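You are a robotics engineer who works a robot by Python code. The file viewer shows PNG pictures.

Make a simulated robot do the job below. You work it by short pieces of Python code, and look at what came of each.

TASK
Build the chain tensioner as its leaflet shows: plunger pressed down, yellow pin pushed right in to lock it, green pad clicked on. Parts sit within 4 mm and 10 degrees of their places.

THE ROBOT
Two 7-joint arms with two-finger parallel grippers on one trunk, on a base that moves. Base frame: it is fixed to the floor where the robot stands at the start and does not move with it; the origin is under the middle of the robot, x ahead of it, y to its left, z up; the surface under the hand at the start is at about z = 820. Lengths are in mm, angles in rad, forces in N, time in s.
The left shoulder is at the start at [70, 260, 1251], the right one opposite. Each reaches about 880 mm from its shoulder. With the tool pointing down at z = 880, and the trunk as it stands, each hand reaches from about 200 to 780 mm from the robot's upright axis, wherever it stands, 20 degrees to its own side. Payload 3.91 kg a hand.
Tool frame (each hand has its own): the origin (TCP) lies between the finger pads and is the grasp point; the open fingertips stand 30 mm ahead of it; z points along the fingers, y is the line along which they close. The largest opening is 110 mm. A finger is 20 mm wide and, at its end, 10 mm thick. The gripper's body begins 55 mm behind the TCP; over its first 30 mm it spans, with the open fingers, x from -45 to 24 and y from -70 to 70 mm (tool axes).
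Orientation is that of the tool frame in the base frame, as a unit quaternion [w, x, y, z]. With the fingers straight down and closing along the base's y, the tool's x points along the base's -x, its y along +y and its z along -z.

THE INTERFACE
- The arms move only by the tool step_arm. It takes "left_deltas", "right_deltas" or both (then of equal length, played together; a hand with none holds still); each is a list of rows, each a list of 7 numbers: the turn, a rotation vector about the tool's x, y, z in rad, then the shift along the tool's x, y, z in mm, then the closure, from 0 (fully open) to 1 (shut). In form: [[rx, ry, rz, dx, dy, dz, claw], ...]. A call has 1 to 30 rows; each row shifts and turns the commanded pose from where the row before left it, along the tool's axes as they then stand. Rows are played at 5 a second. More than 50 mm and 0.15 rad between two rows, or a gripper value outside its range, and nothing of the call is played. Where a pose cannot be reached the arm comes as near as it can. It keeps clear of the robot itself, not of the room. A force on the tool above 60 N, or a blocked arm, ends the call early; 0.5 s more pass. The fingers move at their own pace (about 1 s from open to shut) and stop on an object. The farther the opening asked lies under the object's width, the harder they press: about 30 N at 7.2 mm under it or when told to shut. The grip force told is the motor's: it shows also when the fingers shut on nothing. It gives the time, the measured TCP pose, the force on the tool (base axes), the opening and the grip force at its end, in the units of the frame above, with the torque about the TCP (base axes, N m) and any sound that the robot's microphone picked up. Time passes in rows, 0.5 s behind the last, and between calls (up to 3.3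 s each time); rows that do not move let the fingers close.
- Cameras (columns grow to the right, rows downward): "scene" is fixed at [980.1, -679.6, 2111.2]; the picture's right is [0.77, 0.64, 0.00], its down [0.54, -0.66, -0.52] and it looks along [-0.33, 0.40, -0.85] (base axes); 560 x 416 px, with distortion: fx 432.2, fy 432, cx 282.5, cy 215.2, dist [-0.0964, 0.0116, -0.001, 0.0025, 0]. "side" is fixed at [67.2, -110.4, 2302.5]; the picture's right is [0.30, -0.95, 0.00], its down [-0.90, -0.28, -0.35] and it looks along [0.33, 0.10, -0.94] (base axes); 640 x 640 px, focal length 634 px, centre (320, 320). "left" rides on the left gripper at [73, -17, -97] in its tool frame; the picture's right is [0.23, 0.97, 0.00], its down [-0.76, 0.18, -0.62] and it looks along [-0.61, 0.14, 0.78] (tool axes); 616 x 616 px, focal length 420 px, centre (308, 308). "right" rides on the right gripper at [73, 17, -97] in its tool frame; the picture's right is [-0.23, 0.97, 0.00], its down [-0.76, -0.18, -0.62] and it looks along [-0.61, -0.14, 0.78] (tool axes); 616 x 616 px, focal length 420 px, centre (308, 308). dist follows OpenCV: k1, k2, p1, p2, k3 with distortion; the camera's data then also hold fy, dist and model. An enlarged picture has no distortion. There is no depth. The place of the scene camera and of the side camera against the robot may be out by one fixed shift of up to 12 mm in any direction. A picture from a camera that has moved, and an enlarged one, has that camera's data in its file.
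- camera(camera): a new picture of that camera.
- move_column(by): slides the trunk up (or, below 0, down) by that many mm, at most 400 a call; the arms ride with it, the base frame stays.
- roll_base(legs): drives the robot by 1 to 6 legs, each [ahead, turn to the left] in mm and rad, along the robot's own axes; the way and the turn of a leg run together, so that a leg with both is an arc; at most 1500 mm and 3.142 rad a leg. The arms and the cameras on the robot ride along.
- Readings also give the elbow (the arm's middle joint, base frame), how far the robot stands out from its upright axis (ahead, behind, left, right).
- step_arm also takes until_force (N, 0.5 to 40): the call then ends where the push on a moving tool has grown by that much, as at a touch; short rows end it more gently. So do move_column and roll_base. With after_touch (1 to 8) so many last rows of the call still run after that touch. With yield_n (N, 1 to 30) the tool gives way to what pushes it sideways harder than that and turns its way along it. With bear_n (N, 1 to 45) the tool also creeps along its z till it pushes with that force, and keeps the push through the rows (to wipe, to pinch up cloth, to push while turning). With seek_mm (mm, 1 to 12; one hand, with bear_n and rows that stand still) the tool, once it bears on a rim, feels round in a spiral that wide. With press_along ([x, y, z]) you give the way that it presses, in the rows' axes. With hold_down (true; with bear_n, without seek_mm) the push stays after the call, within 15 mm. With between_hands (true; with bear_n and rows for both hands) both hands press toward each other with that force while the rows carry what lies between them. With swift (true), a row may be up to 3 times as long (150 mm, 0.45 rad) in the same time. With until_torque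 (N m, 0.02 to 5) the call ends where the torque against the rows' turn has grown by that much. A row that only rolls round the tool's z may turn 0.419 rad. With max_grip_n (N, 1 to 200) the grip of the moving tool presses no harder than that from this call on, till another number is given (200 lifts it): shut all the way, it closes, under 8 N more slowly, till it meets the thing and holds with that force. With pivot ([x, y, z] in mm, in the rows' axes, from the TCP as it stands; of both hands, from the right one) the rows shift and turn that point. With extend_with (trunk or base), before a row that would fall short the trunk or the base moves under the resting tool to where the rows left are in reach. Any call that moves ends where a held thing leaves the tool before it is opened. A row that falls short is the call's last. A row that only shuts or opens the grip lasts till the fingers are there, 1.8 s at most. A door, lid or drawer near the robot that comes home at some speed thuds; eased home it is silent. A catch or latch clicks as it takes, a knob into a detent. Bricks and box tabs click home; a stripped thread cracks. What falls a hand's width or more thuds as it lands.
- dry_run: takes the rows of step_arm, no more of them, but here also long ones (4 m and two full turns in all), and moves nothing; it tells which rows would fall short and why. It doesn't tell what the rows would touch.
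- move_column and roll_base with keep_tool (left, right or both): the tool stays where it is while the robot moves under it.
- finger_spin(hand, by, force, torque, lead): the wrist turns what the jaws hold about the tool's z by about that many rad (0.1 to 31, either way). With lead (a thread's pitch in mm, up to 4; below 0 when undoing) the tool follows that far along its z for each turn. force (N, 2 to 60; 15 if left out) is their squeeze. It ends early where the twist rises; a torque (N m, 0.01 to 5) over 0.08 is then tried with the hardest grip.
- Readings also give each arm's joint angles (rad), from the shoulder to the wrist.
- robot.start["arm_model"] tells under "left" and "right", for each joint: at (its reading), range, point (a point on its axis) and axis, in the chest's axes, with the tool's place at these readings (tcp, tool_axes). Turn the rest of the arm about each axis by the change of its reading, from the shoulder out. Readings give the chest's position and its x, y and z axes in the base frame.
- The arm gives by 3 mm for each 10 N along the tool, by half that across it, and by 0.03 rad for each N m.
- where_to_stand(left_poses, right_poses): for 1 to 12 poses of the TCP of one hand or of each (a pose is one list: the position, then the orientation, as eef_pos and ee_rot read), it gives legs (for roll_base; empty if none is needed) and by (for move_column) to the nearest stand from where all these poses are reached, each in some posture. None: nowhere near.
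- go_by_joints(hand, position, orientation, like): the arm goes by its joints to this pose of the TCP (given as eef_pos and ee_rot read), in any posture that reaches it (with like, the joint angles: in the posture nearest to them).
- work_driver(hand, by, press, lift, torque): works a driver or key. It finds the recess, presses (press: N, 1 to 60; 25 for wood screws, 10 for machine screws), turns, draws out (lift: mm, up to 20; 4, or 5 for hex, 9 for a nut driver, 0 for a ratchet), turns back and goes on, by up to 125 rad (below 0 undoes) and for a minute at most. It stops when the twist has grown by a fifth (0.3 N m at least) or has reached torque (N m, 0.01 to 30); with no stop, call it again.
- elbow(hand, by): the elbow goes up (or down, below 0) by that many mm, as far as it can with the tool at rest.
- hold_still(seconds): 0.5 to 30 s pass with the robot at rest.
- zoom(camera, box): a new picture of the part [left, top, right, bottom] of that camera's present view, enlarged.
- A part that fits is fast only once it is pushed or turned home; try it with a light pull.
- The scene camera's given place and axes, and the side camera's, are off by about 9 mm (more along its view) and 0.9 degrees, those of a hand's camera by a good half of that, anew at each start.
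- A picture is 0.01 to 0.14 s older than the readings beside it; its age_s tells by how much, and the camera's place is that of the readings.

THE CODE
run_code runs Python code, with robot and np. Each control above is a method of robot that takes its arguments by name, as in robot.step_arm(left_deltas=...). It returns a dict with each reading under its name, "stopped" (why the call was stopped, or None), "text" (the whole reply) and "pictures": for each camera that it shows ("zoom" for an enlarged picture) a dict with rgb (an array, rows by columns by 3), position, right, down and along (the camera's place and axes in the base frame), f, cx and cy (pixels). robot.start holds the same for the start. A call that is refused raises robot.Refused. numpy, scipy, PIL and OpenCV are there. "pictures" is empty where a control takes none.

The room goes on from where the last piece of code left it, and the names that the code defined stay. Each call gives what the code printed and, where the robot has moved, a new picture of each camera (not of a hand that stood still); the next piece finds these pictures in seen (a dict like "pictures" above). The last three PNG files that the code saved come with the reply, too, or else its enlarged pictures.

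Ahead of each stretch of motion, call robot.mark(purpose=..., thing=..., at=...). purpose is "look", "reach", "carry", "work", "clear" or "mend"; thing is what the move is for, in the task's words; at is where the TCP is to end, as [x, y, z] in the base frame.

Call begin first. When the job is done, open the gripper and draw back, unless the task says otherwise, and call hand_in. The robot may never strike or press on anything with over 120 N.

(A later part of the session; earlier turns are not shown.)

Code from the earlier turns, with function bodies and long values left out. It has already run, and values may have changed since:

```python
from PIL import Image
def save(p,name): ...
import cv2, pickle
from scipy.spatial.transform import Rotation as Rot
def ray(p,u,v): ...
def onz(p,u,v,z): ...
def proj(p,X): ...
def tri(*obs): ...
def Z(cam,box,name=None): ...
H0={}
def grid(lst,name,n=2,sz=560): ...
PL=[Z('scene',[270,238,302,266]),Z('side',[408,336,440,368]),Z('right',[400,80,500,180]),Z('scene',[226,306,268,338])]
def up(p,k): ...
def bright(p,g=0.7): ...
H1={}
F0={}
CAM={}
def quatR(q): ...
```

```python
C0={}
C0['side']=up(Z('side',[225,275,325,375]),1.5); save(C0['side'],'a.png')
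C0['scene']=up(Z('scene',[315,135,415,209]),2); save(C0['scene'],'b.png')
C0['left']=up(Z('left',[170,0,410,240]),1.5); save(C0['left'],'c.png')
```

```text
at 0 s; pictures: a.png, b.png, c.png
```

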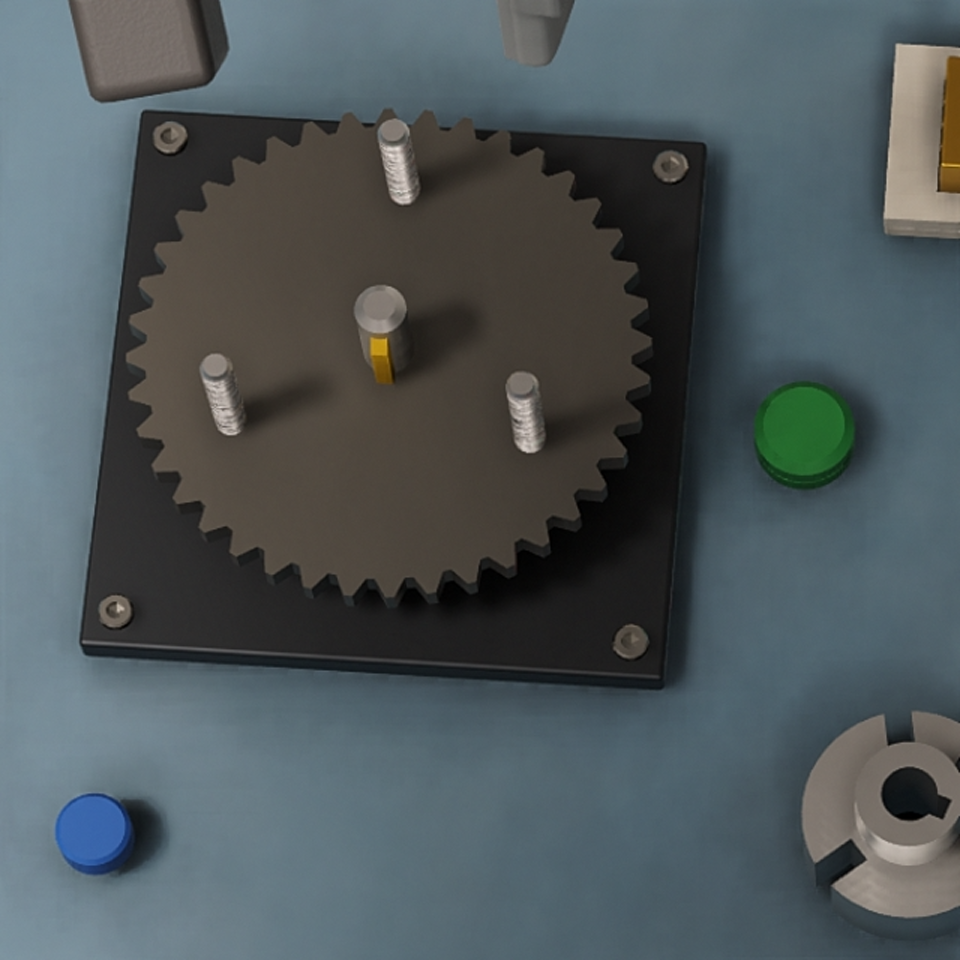

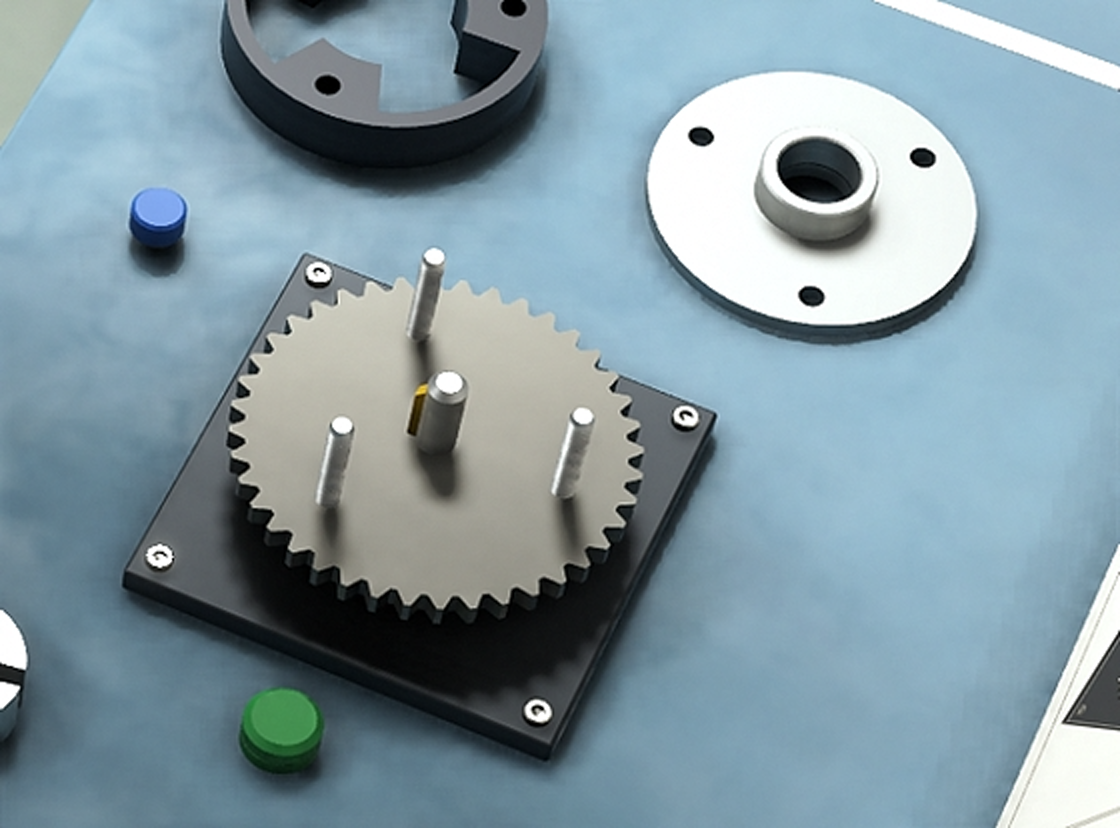

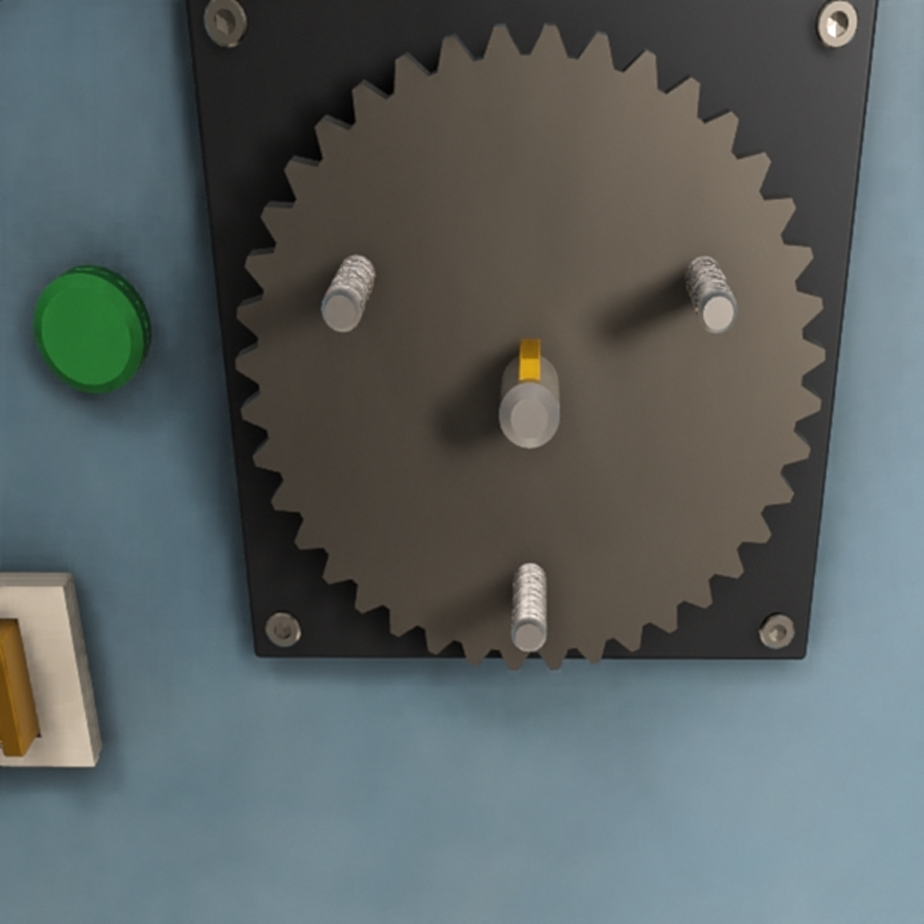

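```python
C1={}
C1['side']=up(Z('side',[115,235,225,345]),1.5); save(C1['side'],'a.png')
C1['scene']=up(Z('scene',[355,108,436,168]),2); save(C1['scene'],'b.png')
C1['left']=up(Z('left',[415,95,545,225]),1.5); save(C1['left'],'c.png')
```

```text
at 0 s; pictures: a.png, b.png, c.png
```

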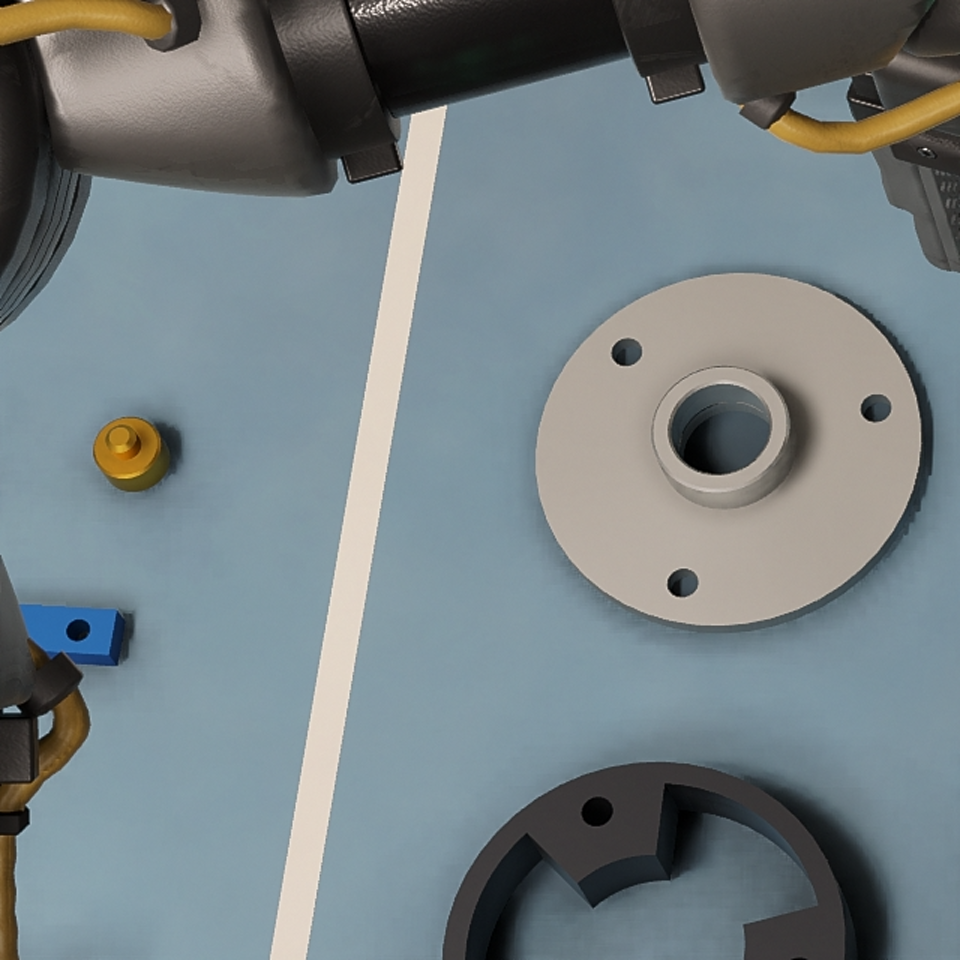

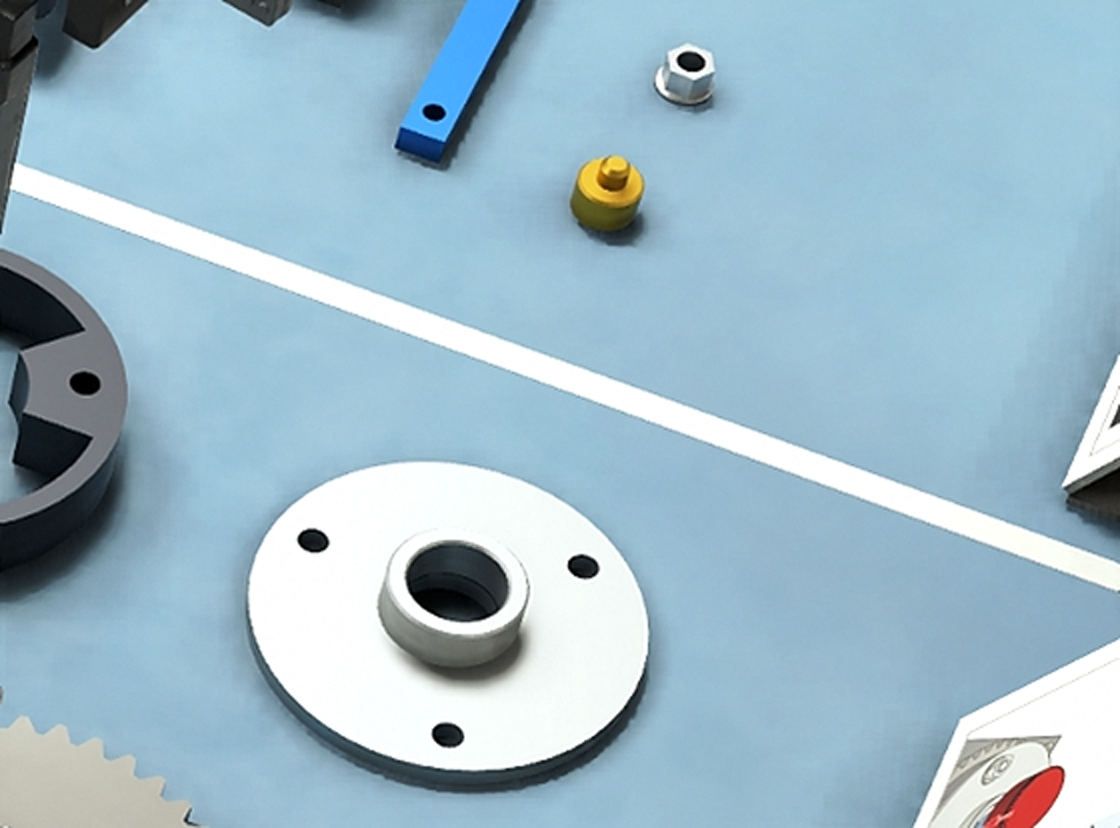

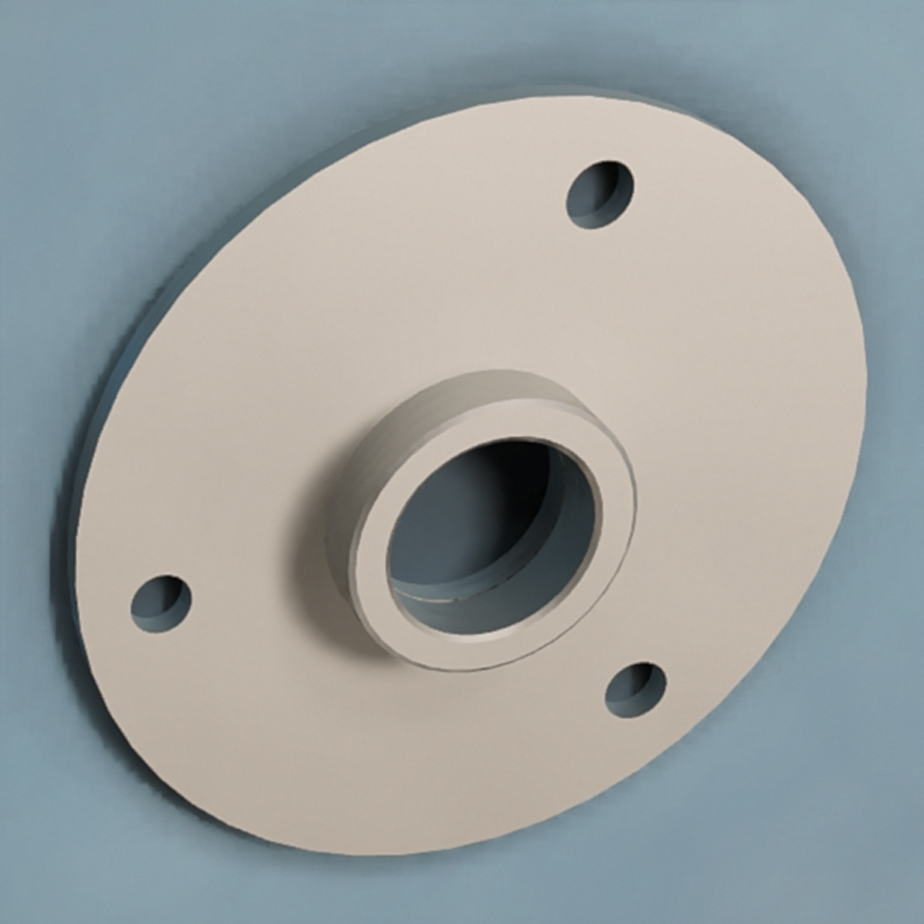

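```python
from scipy.optimize import least_squares
def rv(v): return Rot.from_rotvec(v).as_matrix()
def orth(M):
    U,_,V=np.linalg.svd(M); return U@V
Rl=orth(np.array([[0.2269,0.9739,0],[-0.7617,0.1772,-0.6232],[-0.6069,0.1416,0.7820]]).T)
Rr=orth(np.array([[-0.2269,0.9739,0],[-0.7617,-0.1772,-0.6232],[-0.6069,-0.1416,0.7820]]).T)
CAM={'left':(Rl,np.array([73,-17,-97.])),'right':(Rr,np.array([73,17,-97.]))}
for k in('side','scene'):
    p=robot.start['pictures'][k]; CAM[k]=(orth(np.array([p['right'],p['down'],p['along']]).T),np.array(p['position']))
AM=robot.start['arm_model']
def fk(h,q,full=False):
    m=AM[h];R=np.eye(3);t=np.zeros(3);pts=[]
    for i in range(7):
        a=np.array(m['axis'][i]);a/=np.linalg.norm(a);p=np.array(m['point'][i]);pts.append(R@p+t)
        Ri=rv(a*(q[i]-m['at'][i]));t=t+R@(p-Ri@p);R=R@Ri
    out=(R@np.array(m['tcp'])+t,R@np.array(m['tool_axes']).T)
    return out+(np.array(pts),) if full else out
def fkw(h,r):
    p,R=fk(h,r[h+'_joint angles']);C=orth(np.array(r['chest axes']).T)
    return C@p+r['chest position'],C@R
SN={};OBS=[];FOBS=[]
def snap(name,h,r,pic=None):
    p=np.array(r[h+'_eef_pos']);R=quatR(r[h+'_ee_rot']);pf,Rf=fkw(h,r)
    ps=[p,pf];Rs=[R,Rf]
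    if pic is not None:
        Rp=orth(np.array([pic['right'],pic['down'],pic['along']]).T)@CAM[h][0].T
        ps.append(pic['position']-Rp@CAM[h][1]);Rs.append(Rp)
    SN[name]=(h,np.mean(ps,0),orth(np.mean(Rs,0))); print(name,np.array(ps).round(1).tolist())
def nrm(p,u,v): return np.array([(u-p['cx'])/p['f'],(v-p['cy'])/p['f']])
def ob(sn,p,d,sig=2.):
    for k,(u,v) in d.items(): OBS.append((sn,k,nrm(p,u,v),sig/p['f']))
snap('L0','left',robot.start,robot.start['pictures']['left']);snap('R0','right',robot.start,robot.start['pictures']['right'])
ob('side',C0['side'],dict(cFL=(170,137),cFR=(670,165),cNL=(115,610),cNR=(630,640),sF=(394,131),sL=(216,365),sR=(522,383),sC=(380,304),pad=(805,426),blue=(94,829)))
ob('scene',C0['scene'],dict(cFL=(685,416),cFR=(538,710),cNL=(318,272),cNR=(160,555),sF=(582,415),sL=(434,256),sR=(342,425),sC=(449,382),pad=(282,717),blue=(158,209),hN=(701,136),hL=(923,157),hR=(811,296)))
ob('L0',C0['left'],dict(cFL=(777,632),cFR=(283,631),cNL=(837,24),cNR=(224,22),sF=(529,637),sL=(718,314),sR=(341,312),sC=(529,418),pad=(88,334)))
ob('side',C1['side'],dict(hN=(682,582),hL=(626,352),hR=(876,408),valve=(121,435),bar=(78,629),ring=(597,811),hC=(720,428)))
ob('scene',C1['scene'],dict(hN=(313,540),hL=(583,566),hR=(447,734),valve=(616,163),bar=(434,112),ring=(85,383),hC=(456,581)))
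ob('L0',C1['left'],dict(hN=(600,194),hL=(636,690),hR=(161,604),hC=(494,538)))
ob('side',H0['side'],dict(NL=(119,465),FL=(116,154)));ob('scene',H0['scene'],dict(NL=(245,71),FL=(416,153),NR=(145,260)),1.5)
ob('scene',H1['scene'],dict(NL=(345,165),FL=(991,473)),3)
ob('R0',H0['right'],dict(NL=(433,116),FL=(527,351),NR=(89,259)),1.5)
# lug corners: H + side(L/R) + n/f + i/o + t/b ; holes: H + side + h + i/o
ob('R0',H1['right'],dict(HRnot=(116,545),HRnit=(250,497),HRfit=(315,624),HRfot=(183,671),HRnob=(88,400),HRnib=(220,354),HLnit=(577,377),HLnot=(718,326),HLnib=(539,235),HRhi=(269,495),Hbore=(455,448)),3)
ob('scene',H1['scene'],dict(HLnot=(484,156),HLfot=(597,211),HLfit=(555,292),HLnit=(441,239),HLhi=(494,291),HRnot=(295,517),HRfot=(411,573),HRfit=(453,488),HRho=(349,570),Hbore=(507,446)),3)
ob('side',H1['side'],dict(HLfot=(285,443),HLfit=(388,447),HLnit=(388,568),HLnot=(286,563),HRfit=(628,461),HRfot=(732,465),HRnot=(733,588),HRnit=(631,583),HRnib=(600,649),HRhi=(614,551),Hbore=(480,498)),3)
def fob(h,p,y,c1,c2,e1=None,e2=None):
    for x,c,e in((1,c1,e1),(-1,c2,e2)):
        if c: FOBS.append((h,'c',x,y,nrm(p,*c),3/p['f']))
        if e: FOBS.append((h,'e',x,y,nrm(p,*e),5/p['f']))
fob('left',F0['L1'],-55,(463,54),(466,224),(55,575),(226,600));fob('left',F0['L2'],55,(137,33),(57,178),(474,612),(222,582))
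fob('right',F0['R1'],-55,(459,44),(531,182),(160,568),(382,537));fob('right',F0['R2'],55,(100,57),(97,236),(504,572),(319,598))
PAR={};PRI={}
def par(k,v,sig=None):
    if k not in PAR: PAR[k]=np.array(v,float)
    if sig is not None: PRI[k]=(np.array(v,float),np.array(sig,float)*np.ones(len(v)))
for k in('left','right'): par('c_'+k,[0]*6,[.006]*3+[3]*3)
for k in('side','scene'): par('c_'+k,[0]*6,[.012]*3+[9]*3)
par('H',[721,-293,900,.23]);par('lug',[12,22,-14,0,14,7,-15]);par('fin',[9.7,29.7,0.2],[.3,.3,.4])
def hloc(k,V):
    ti,to,n0,n1,lh,hz,nb=V['lug']
    if k=='Hbore': return np.zeros(3)
    t=(1 if k[1]=='L' else -1)*(ti if k[3]=='i' else to)
    if k[2]=='h': return np.array([(n0+n1)/2,t,hz])
    if k[4]=='b': return np.array([nb if k[2]=='n' else n0+n1-nb,t,0])
    return np.array([n0 if k[2]=='n' else n1,t,lh])
def pt(k,V):
    if k[0]=='H': return V['H'][:3]+rv([0,0,V['H'][3]])@hloc(k,V)
    return V['p_'+k]
def toolpose(sn,V=PAR):
    h,p,R=SN[sn];d=V.get('s_'+sn,np.zeros(6)); return p+d[3:],rv(d[:3])@R
def camt(h,V=PAR):
    c=V['c_'+h]; return CAM[h][0]@rv(c[:3]),CAM[h][1]+c[3:]
def campose(sn,V=PAR):
    if sn in SN:
        p,R=toolpose(sn,V);Rc,tc=camt(SN[sn][0],V); return R@Rc,p+R@tc
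    return camt(sn,V)
def cal(sn,p):
    R,t=campose(sn); return dict(p,position=t,right=R[:,0],down=R[:,1],along=R[:,2])
EXTRA=[]
def BA(verbose=True):
    for s in SN: par('s_'+s,[0]*6,[.0008]*3+[.5]*3)
    for k in {o[1] for o in OBS if o[1][0]!='H'}:
        if 'p_'+k not in PAR:
            o=[o for o in OBS if o[1]==k][-1];R,t=campose(o[0]);d=R@[*o[2],1];X=t+d*(835-t[2])/d[2];par('p_'+k,X,[300,300,100])
    keys=list(PAR);idx=np.cumsum([0]+[len(PAR[k]) for k in keys])
    un=lambda x:{k:x[idx[i]:idx[i+1]] for i,k in enumerate(keys)}
    def res(x):
        V=un(x);out=[];cp={s:campose(s,V) for s in list(SN)+['side','scene','left','right']};pp={k:pt(k,V) for k in {o[1] for o in OBS}}
        for s,k,m,sg in OBS:
            R,t=cp[s];q=(pp[k]-t)@R;out.append((q[:2]/q[2]-m)/sg)
        for h,ty,xs,y,m,sg in FOBS:
            R,t=cp[h];X=np.array([xs*V['fin'][0],y+np.sign(y)*V['fin'][2],V['fin'][1]]);q=(X-t)@R;a=q[:2]/q[2]
            if ty=='c': out.append((a-m)/sg)
            else:
                q=(X-[0,0,50]-t)@R;d=q[:2]/q[2]-a;d/=np.linalg.norm(d);e=m-a;out.append([(d[0]*e[1]-d[1]*e[0])/sg,0])
        for k,(v,s) in PRI.items(): out.append((V[k]-v)/s)
        for f in EXTRA: out.append(np.atleast_1d(f(V)))
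        return np.concatenate(out)
    r=least_squares(res,np.concatenate([PAR[k] for k in keys]),x_scale='jac',loss='soft_l1',f_scale=2,max_nfev=40)
    PAR.update(un(r.x));global SD;SD=un(np.sqrt(np.diag(np.linalg.pinv(r.jac.T@r.jac,1e-14))))
    f=r.fun;print('cost',round(r.cost,1),len(f)-len(r.x))
    for i,o in enumerate(OBS+FOBS):
        if np.abs(f[2*i:2*i+2]).max()>2.2: print('  big',o[:2],o[2:4] if len(o)>4 else '',f[2*i:2*i+2].round(1))
    if verbose:
        for k in ['c_left','c_right','c_side','c_scene','H','lug','fin']: print(k,PAR[k].round(4),SD[k].round(3))
EXTRA.append(lambda V:[(V['p_'+k][2]-V['p_cFL'][2])/.3 for k in('cFR','cNL','cNR','NL','FL','NR')]+[(V['p_'+k][2]-V['p_hN'][2])/.3 for k in('hL','hR')])
BA()
for k in PAR:
    if k[:2]=='p_': print(k,PAR[k].round(1),SD[k].round(1))
```

```text
L0 [[553.4, 184.4, 1162.4], [552.1, 183.4, 1163.7], [552.8, 182.6, 1162.8]]
R0 [[534.8, -317.6, 1106.9], [534.1, -318.0, 1106.6], [536.6, -318.3, 1107.5]]
cost 18.6 213
c_left [-0.007  0.003 -0.008 -2.89  -0.191  0.718] [0.003 0.003 0.002 0.595 0.46  0.962]
c_right [ 0.002  0.003 -0.001 -1.169 -0.568 -4.356] [0.003 0.003 0.002 0.593 0.48  1.001]
c_side [ 0.007  0.002  0.004 -1.234  3.005  1.559] [0.003 0.003 0.002 4.801 4.59  3.435]
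c_scene [-0.007 -0.011 -0.019  1.345 -9.259 -4.335] [0.003 0.003 0.003 4.89  2.781 4.877]
H [ 725.132 -291.332  898.386    0.233] [1.462 0.896 1.608 0.004]
lug [ 11.973  22.004 -14.034  -1.08   14.211   6.943 -15.62 ] [0.079 0.104 0.246 0.242 0.349 0.421 0.255]
fin [ 9.58  29.727  0.22 ] [0.121 0.298 0.358]
p_sF [613.1 196.  895.5] [1.2 1.  1.8]
p_bar [487.8 535.3 826. ] [1.7 2.1 2.4]
p_hN [553.1 375.3 823.5] [1.4 1.5 1.9]
p_sC [570.5 185.8 886.5] [1.2 0.9 1.8]
p_hR [621.4 341.1 823.5] [1.4 1.5 1.9]
p_sR [558.  143.8 895.1] [1.1 0.9 1.8]
p_NR [ 697.8 -345.2  831. ] [1.5 1.1 1.8]
p_ring [475.9 368.1 839.2] [1.5 1.6 2.2]
p_pad [590.2  81.6 831.2] [1.2 0.9 1.9]
p_sL [540.3 217.8 895.4] [1.1 1.  1.9]
p_cNL [491.  234.9 830.9] [1.3 1.1 1.8]
p_hL [616.9 417.5 823.5] [1.5 1.7 2. ]
p_blue [433.9 220.  832.5] [1.3 1.2 2.2]
p_NL [ 676.6 -255.4  831. ] [1.4 0.9 1.8]
p_cNR [521.8 106.5 831. ] [1.2 0.9 1.8]
p_hC [596.7 377.8 837.3] [1.4 1.6 2.1]
p_FL [ 752.7 -237.2  830.9] [1.5 1.  1.8]
p_valve [544.2 542.6 837. ] [1.7 2.2 2.3]
p_cFL [619.4 265.4 830.9] [1.4 1.3 1.8]
p_cFR [650.2 137.2 830.9] [1.3 1.  1.8]
at 0 s; pictures: none, as the robot has not moved
```

```python
def circ(c,r,ax=(0,0,1),n=90):
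    ax=np.array(ax,float);ax/=np.linalg.norm(ax);u=np.cross(ax,[1,0,0] if abs(ax[0])<.9 else [0,1,0]);u/=np.linalg.norm(u);v=np.cross(ax,u)
    a=np.linspace(0,2*np.pi,n)[:,None];return np.array(c)+r*(np.cos(a)*u+np.sin(a)*v)
def draw(p,curves,col=(255,0,255),dots=True):
    q=dict(p);im=np.ascontiguousarray(p['rgb']).copy()
    for c in curves:
        uv=proj(p,np.atleast_2d(c))-.5
        if dots or len(uv)==1:
            for a in uv: cv2.circle(im,tuple(int(x) for x in np.round(a*16)),16 if len(uv)>1 else 48,col,-1,cv2.LINE_AA,4)
        else: cv2.polylines(im,[np.round(uv*16).astype(np.int32)],False,col,1,cv2.LINE_AA,4)
    q['rgb']=im;return q
V0=[cal('side',Z('side',[120,277,140,297])),cal('scene',Z('scene',[389,114,411,130]))]
PLc=[cal(s,p) for s,p in zip(['scene','side','R0','scene'],PL)]
ptop=tri((PLc[0],278,146),(PLc[1],(860-560)*640/560,226*640/560),(PLc[2],380,371));print('plunger top',ptop)
PIN0=cal('R0',Z('right',[150,185,250,285]))
print('tip',tri((PLc[3],903-560,632-560),(PIN0,446,268)),'root',tri((PLc[3],820-560,782-560),(PIN0,226,369)),'end',onz(PLc[3],772-560,865-560,838))
v=PAR['p_valve'];b=ptop[0];g=PAR['p_pad']
vm=[circ(v,2.7),circ(v-[0,0,8],4),circ(v-[0,0,9],9.7),circ(v-[0,0,19],9.7)]
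pm=[circ(b,4.7),circ(b-[0,0,6],6),circ(b-[0,0,7],9.7),circ(b-[0,0,20],9.7),circ(b-[0,0,29],9.7),circ(b-[0,0,54],9.7),circ(b-[0,0,62],9.7)]
G0=[cal('scene',Z('scene',[329,191,351,207]))]
grid([draw(p,vm) for p in V0]+[draw(G0[0],[circ(g,9.5),circ(g-[0,0,2],12),circ(g-[0,0,12],12)])],'a.png',n=3,sz=500)
grid([draw(up(p,1.3),pm) for p in PLc[:3]],'b.png',n=3,sz=640)
```

```text
plunger top (array([ 584.7, -209.6,  879.9]), [0.2, 0.3, 0.4])
tip (array([ 633.8, -426.3,  837.9]), [0.3, 0.3]) root (array([ 643.4, -466.7,  838.3]), [0.5, 0.5]) end [ 648.646 -488.108  838.   ]
at 0 s; pictures: a.png, b.png
```

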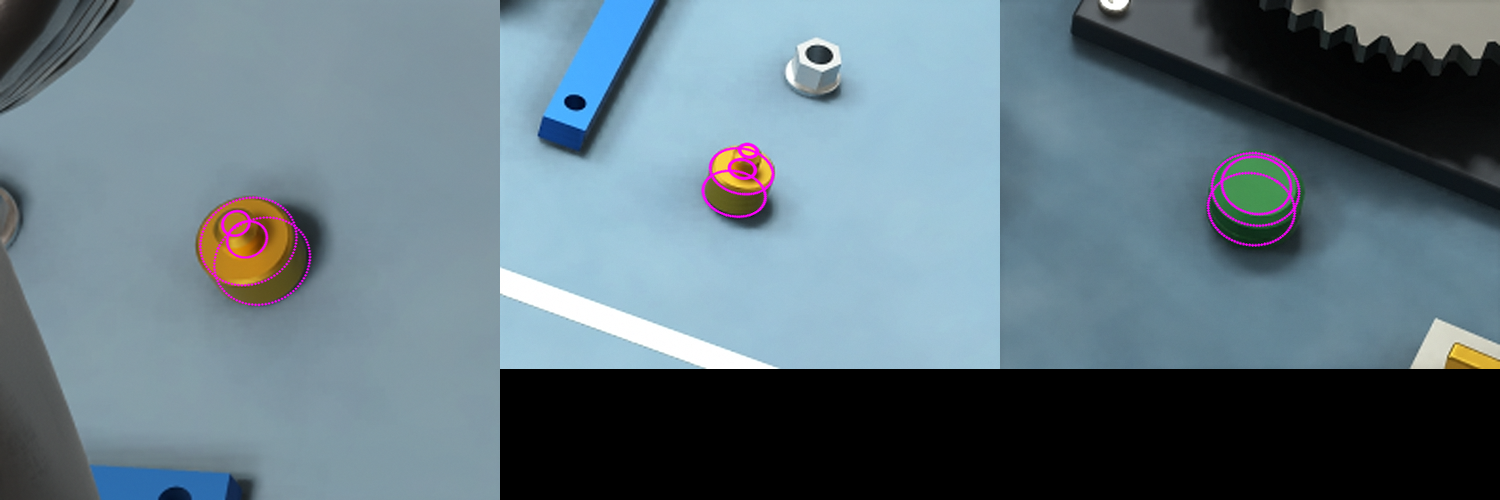

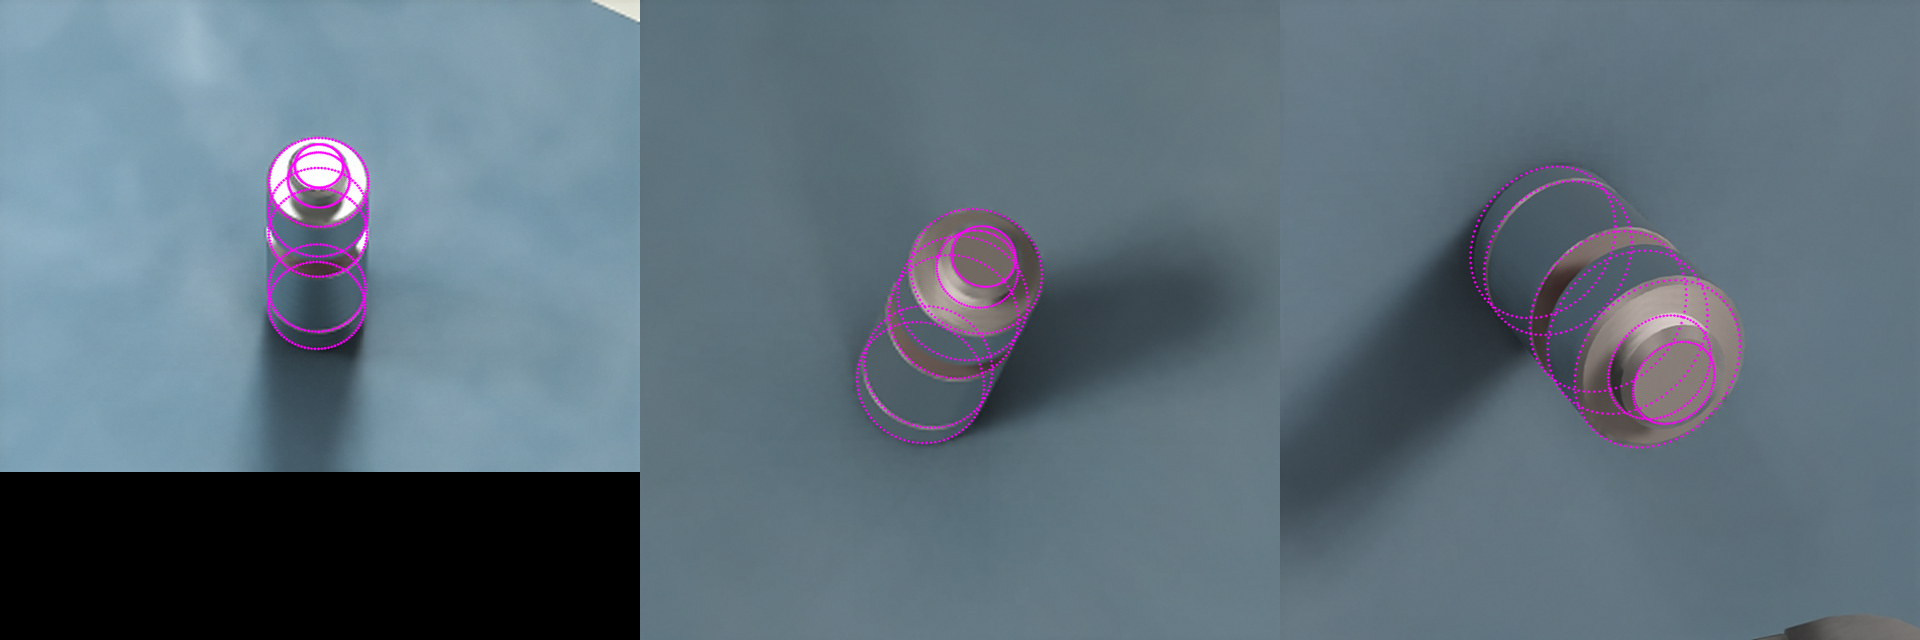

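```python
from scipy.spatial.transform import Slerp
from scipy.interpolate import PchipInterpolator
PSI=PAR['H'][3];Nn=np.array([np.cos(PSI),np.sin(PSI),0]);Tt=np.array([-np.sin(PSI),np.cos(PSI),0]);UP=np.array([0,0,1.])
def toolR(xyaw,tilt=0.):
    # camera side (tool x) points to heading xyaw; tilt leans the hand's body over to the camera side
    x=np.array([np.cos(xyaw),np.sin(xyaw),0]);z=-UP*np.cos(tilt)-x*np.sin(tilt);x=x*np.cos(tilt)-UP*np.sin(tilt)
    return np.array([x,np.cross(z,x),z]).T
LAST=robot.start
def cur(h):
    pf,Rf=fkw(h,LAST);return (pf+LAST[h+'_eef_pos'])/2,orth(Rf+quatR(LAST[h+'_ee_rot']))
CL={'left':0.,'right':0.}
def torows(p,R,poses):
    rows=[]
    for q,Q,c in poses:
        rows.append([*map(float,Rot.from_matrix(R.T@Q).as_rotvec()),*map(float,R.T@(q-p)),float(np.clip(c,0,1))]);p,R=q,Q
    return rows
def path(h,wps,n=None,v=42,w=.125,start=None):
    p,R=start or cur(h);P=[p];Rs=[R];C=[CL[h]]
    for q,Q,c in wps: P.append(np.array(q,float));Rs.append(Rs[-1] if Q is None else Q);C.append(C[-1] if c is None else c)
    L=np.cumsum([0]+[max(np.linalg.norm(P[i+1]-P[i])/v,Rot.from_matrix(Rs[i].T@Rs[i+1]).magnitude()/w,.05) for i in range(len(wps))])
    f=PchipInterpolator(L,np.array(P)) if len(P)>2 else (lambda s:P[0]+(P[1]-P[0])*s/L[-1]);sl=Slerp(L,Rot.from_matrix(Rs))
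    m=n or int(np.ceil(L[-1]))+2
    while True:
        k=np.arange(m);wt=np.minimum(1,np.minimum(k+1,m-k)/3.);s=np.minimum(np.cumsum(wt)/wt.sum()*L[-1],L[-1])
        rows=torows(p,R,[(f(x),sl(x).as_matrix(),np.interp(x,L,C)) for x in s]);a=np.array(rows)
        if n or (np.linalg.norm(a[:,:3],axis=1).max()<.148 and np.linalg.norm(a[:,3:6],axis=1).max()<49): return rows
        m+=1
def show(r,hs):
    print('t',r['clock'],'stopped:',r['stopped'])
    for h in hs: print(h,r[h+'_eef_pos'],'fk',fkw(h,r)[0].round(1),'F',r[h+'_ft_force'],'T',r[h+'_torque'],'gap',r[h+'_finger_gap'],r[h+'_finger_force'],'q',r[h+'_joint angles'])
    ks=[k for k in robot.start]
    for l in r['text'].split('\n'):
        if l.split(':')[0] not in ks: print('  >',l)
def step(left=None,right=None,**kw):
    global LAST
    a={}
    if left is not None: a['left_deltas']=left
    if right is not None: a['right_deltas']=right
    LAST=robot.step_arm(**a,**kw)
    for h,x in(('left',left),('right',right)):
        if x is not None: CL[h]=x[-1][6]
    show(LAST,[k[:-7] for k in a]);return LAST
def gapc(g): return 1-g/110
HB=PAR['H'][:3].copy()
RL0=toolR(PSI+np.pi/2);RLt=toolR(PSI+np.pi/2,np.radians(20));RRt=toolR(PSI-np.pi/2,np.radians(35))
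pinh=np.array([646,-477.4,838])
for bn,bt,bh in [(60,-380,PSI),(70,-300,PSI-.2)]:
    B=bn*Nn+bt*Tt;Q=rv([0,0,-bh]);T=lambda p,R:(Q@(p-B),Q@R,.5)
    pl=np.array([584.7,-209.6,868]);hh=HB-7.5*Nn+7*UP
    Ls=[T(HB+UP*100,RL0),T(HB+UP*34,RL0),T(pl-RLt[:,2]*24+UP*80,RLt),T(pl-RLt[:,2]*24,RLt),T(HB+UP*90-RLt[:,2]*24,RLt),T(HB+UP*20-RLt[:,2]*24,RLt),T(HB+UP*20-RLt[:,2]*24,RLt),T(HB+UP*20-RLt[:,2]*24,RLt),T(PAR['p_pad']+UP*100,RL0),T(PAR['p_pad']+UP*20,RL0)]
    o=-RRt[:,2]*22
    Rs=[T(pinh+o+UP*100,RRt)]*3+[T(pinh+o,RRt),T(pinh+o+UP*80,RRt),T(hh-Tt*90+o,RRt),T(hh-Tt*60+o,RRt),T(hh-Tt*32+o,RRt),T(hh-Tt*132+o,RRt),T(hh-Tt*132+o,RRt)]
    print(robot.dry_run(left_deltas=torows(*cur('left'),Ls),right_deltas=torows(*cur('right'),Rs))['text'])
Rv=toolR(np.radians(125));v=PAR['p_valve']
print(robot.dry_run(left_deltas=path('left',[(v+UP*80,Rv,gapc(36)),(v+UP*23,None,None)]))['text'])
```

```text
every row is in reach
every row is in reach
every row is in reach
at 0 s; pictures: scene, side
```

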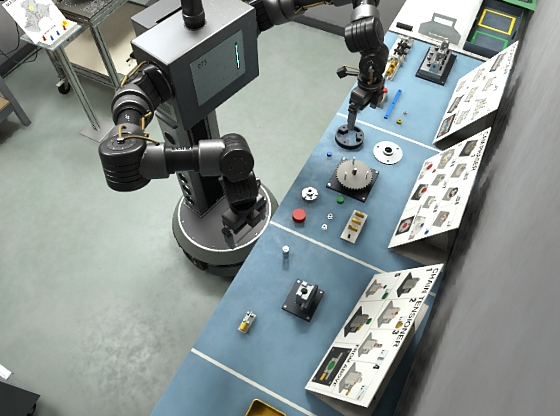

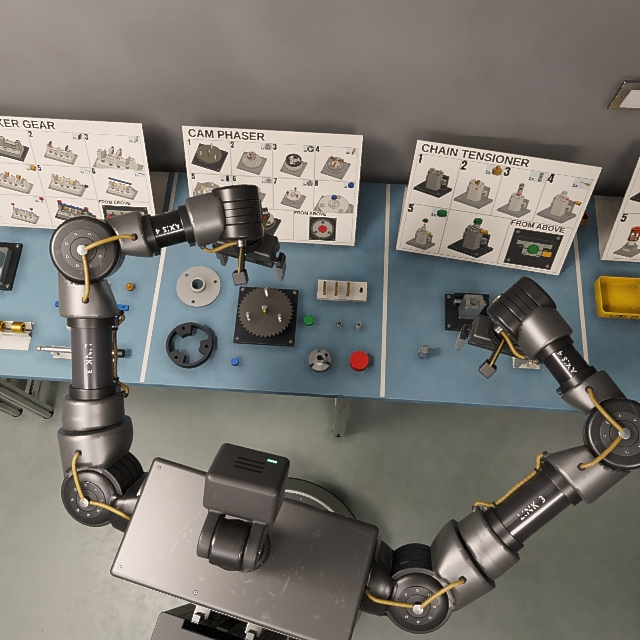

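```python
v=PAR['p_valve'].copy();Rv=toolR(np.radians(115))
robot.mark(purpose="reach",thing="brass valve",at=[float(x) for x in v+UP*24])
r=step(left=path('left',[(v+[0,-25,130],Rv,gapc(40)),(v+UP*65,None,gapc(36))]))
print(r['pictures'].keys())
LV=up(Z('left',[200,130,440,370]),1.5);save(LV,'a.png')
snap('L1','left',r,LV)
print(toolpose('L1'),Rot.from_matrix(toolpose('L1')[1]@Rv.T).as_rotvec(),r['chest position'])
```

```text
t 3.5 stopped: None
left [544.8, 543.4, 902.5] fk [544.2 542.4 903. ] F [0.0, 0.7, 0.2] T [0.01, 0.03, -0.02] gap 34.8 0.1 q [1.684, 0.908, -2.159, 1.208, -1.124, 0.236, 0.77]
  > left joints allow a turn about the tool's z of: [3.84, -2.443]
dict_keys([])
L1 [[544.8, 543.4, 902.5], [544.2, 542.4, 903.0], [543.8, 542.0, 901.5]]
(array([544.293, 542.603, 902.337]), array([[-0.423,  0.906, -0.001],
       [ 0.906,  0.423,  0.002],
       [ 0.002, -0.   , -1.   ]])) [0.002 0.001 0.   ] [0.3, 0.1, 1247.4]
at 4 s; pictures: scene, left, side, a.png
```

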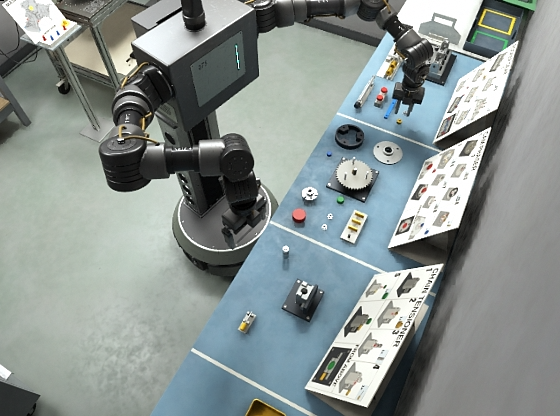

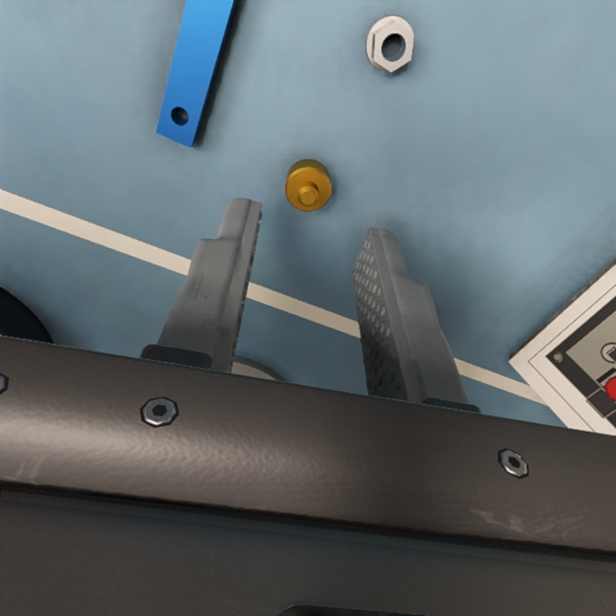

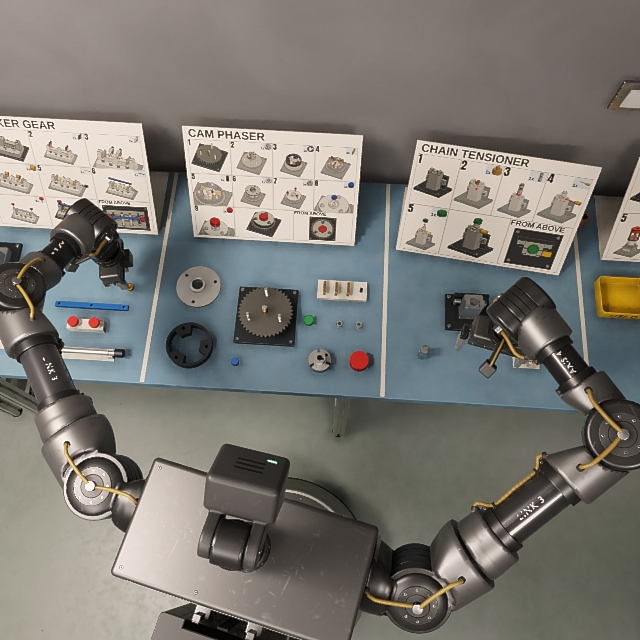

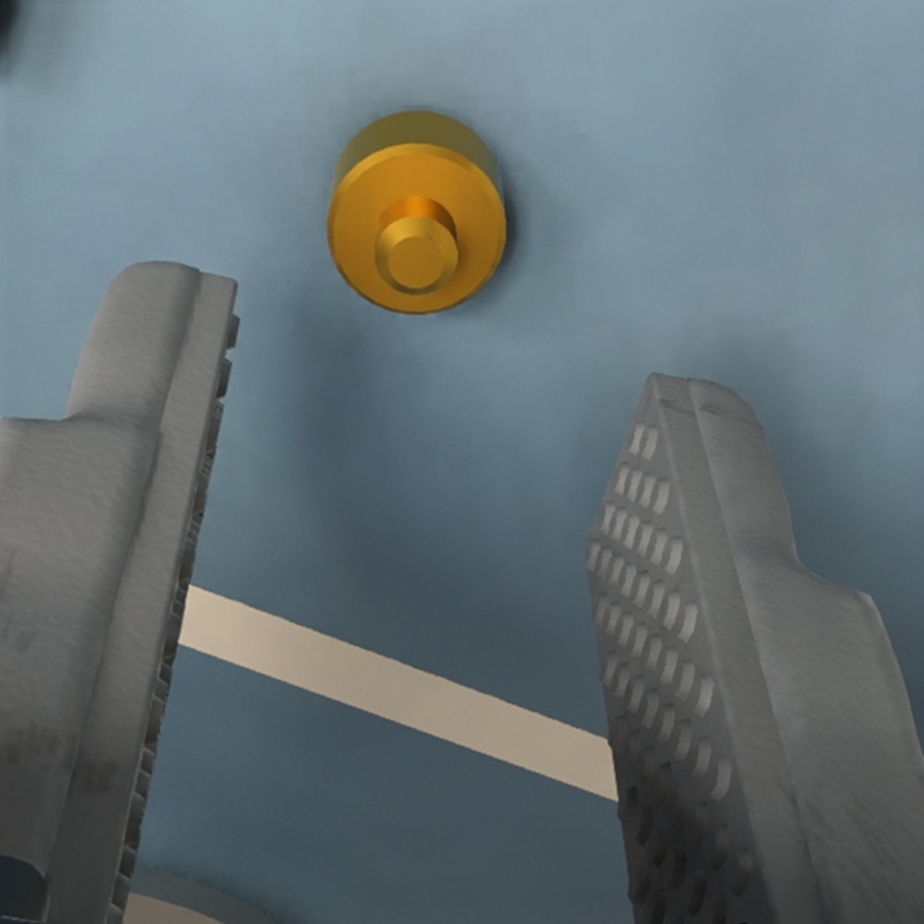

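```python
ob('L1',LV,dict(valve=(416,263)),2)
ob('L1',seen['left'],dict(bar=(179.5,116)),.8)
ob('L1',seen['left'],dict(nut=(393.5,46.5)),.8);ob('scene',C1['scene'],dict(nut=(691,62)))
fob('left',LV,-17.4,(237,280),None,(122,850));fob('left',LV,17.4,(651,373),(586,550),(768,900),(630,900))
BA();print(PAR['p_valve'],SD['p_valve'],toolpose('L1')[0])
def fingers(sn,gap):
    p,R=toolpose(sn);out=[]
    for s in(-1,1):
        y=s*gap/2;y2=y+s*10
        out+= [np.array([[10,y,0],[10,y,30],[-10,y,30],[-10,y,0]])@R.T+p,np.array([[10,y,30],[10,y2,30],[-10,y2,30],[-10,y,30]])@R.T+p]
    return out
v=PAR['p_valve'];vm=[circ(v,2.6),circ(v-[0,0,8],4),circ(v-[0,0,9],9.5),circ(v-[0,0,19],9.5)]
a=cal('scene',up(Z('scene',[385,100,419,126]),1.5));b=cal('side',up(Z('side',[100,262,140,302]),1.3));c=cal('L1',up(Z('left',[273,150,343,220]),1.3))
grid([draw(bright(a),fingers('L1',34.8),dots=False),draw(bright(b),fingers('L1',34.8),dots=False)],'a.png',sz=840);save(draw(c,vm),'b.png')
```

```text
cost 21.3 233
c_left [-0.007  0.001 -0.008 -2.164 -0.1   -0.545] [0.002 0.002 0.002 0.419 0.282 0.649]
c_right [ 0.002  0.003 -0.001 -0.458 -0.368 -5.625] [0.003 0.003 0.002 0.442 0.459 0.698]
c_side [ 0.007  0.003  0.004 -1.712  3.947  1.694] [0.003 0.003 0.001 4.769 3.964 2.667]
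c_scene [-0.006 -0.012 -0.019  1.028 -8.676 -4.177] [0.003 0.003 0.002 4.62  2.428 4.489]
H [ 724.169 -291.242  899.998    0.233] [1.234 0.837 1.146 0.004]
lug [ 11.962  21.983 -14.013  -1.07   14.185   6.928 -15.604] [0.076 0.095 0.243 0.241 0.345 0.42  0.253]
fin [ 9.657 29.746  0.776] [0.098 0.299 0.178]
[543.785 542.121 838.384] [0.598 0.606 1.146] [544.35  542.585 902.31 ]
at 4 s; pictures: a.png, b.png
```

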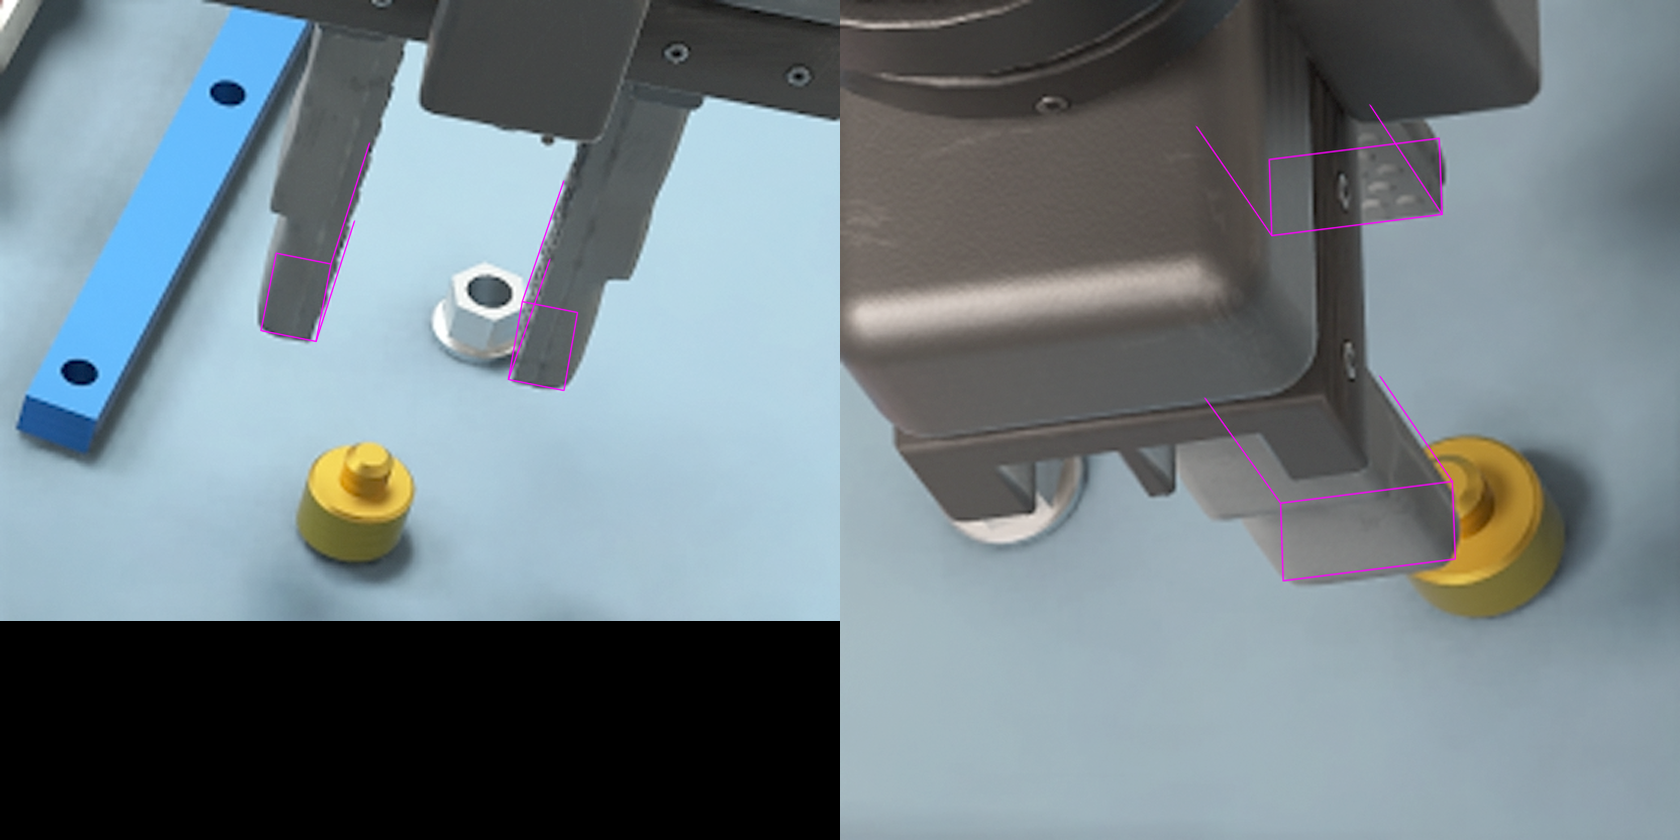

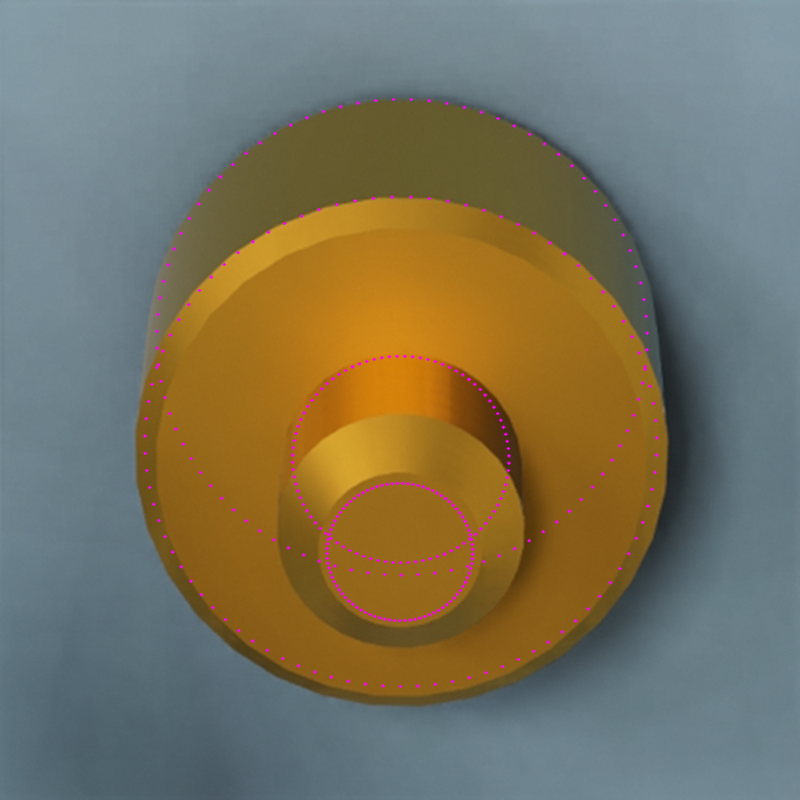

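```python
def still(h,n,c=None): return [[0,0,0,0,0,0,CL[h] if c is None else c]]*n
v=PAR['p_valve'];tgt=np.array([v[0],v[1],862.4])
r=step(left=path('left',[(tgt,Rv,gapc(20))],n=5,start=toolpose('L1')))
if abs(r['left_ft_force'][2])<3:
    r=step(left=still('left',1,1.),max_grip_n=22)
LV2=up(Z('left',[240,190,380,330]),1.5);save(LV2,'a.png');snap('L2','left',r,LV2)
save(up(Z('scene',[385,106,419,132]),1.5),'b.png')
```

```text
t 5.2 stopped: None
left [544.9, 543.0, 861.5] fk [543.8 541.4 863.6] F [0.7, -0.6, 0.5] T [0.02, 0.0, -0.01] gap 19.0 0.1 q [1.587, 0.885, -2.147, 1.157, -1.051, 0.225, 0.766]
  > left joints allow a turn about the tool's z of: [3.84, -2.443]
t 6.1 stopped: None
left [544.8, 543.3, 861.8] fk [543.5 541.1 863.6] F [0.3, -0.6, 0.3] T [0.04, 0.01, -0.03] gap 7.7 22.7 q [1.587, 0.885, -2.147, 1.157, -1.052, 0.227, 0.764]
  > left_mean force: [0.09, 0.01, 0.68]
  > right_mean force: [-0.05, -0.1, -0.4]
  > left joints allow a turn about the tool's z of: [3.84, -2.443]
L2 [[544.8, 543.3, 861.8], [543.5, 541.1, 863.6], [543.9, 541.4, 861.1]]
at 6 s; pictures: scene, left, side, a.png, b.png
```

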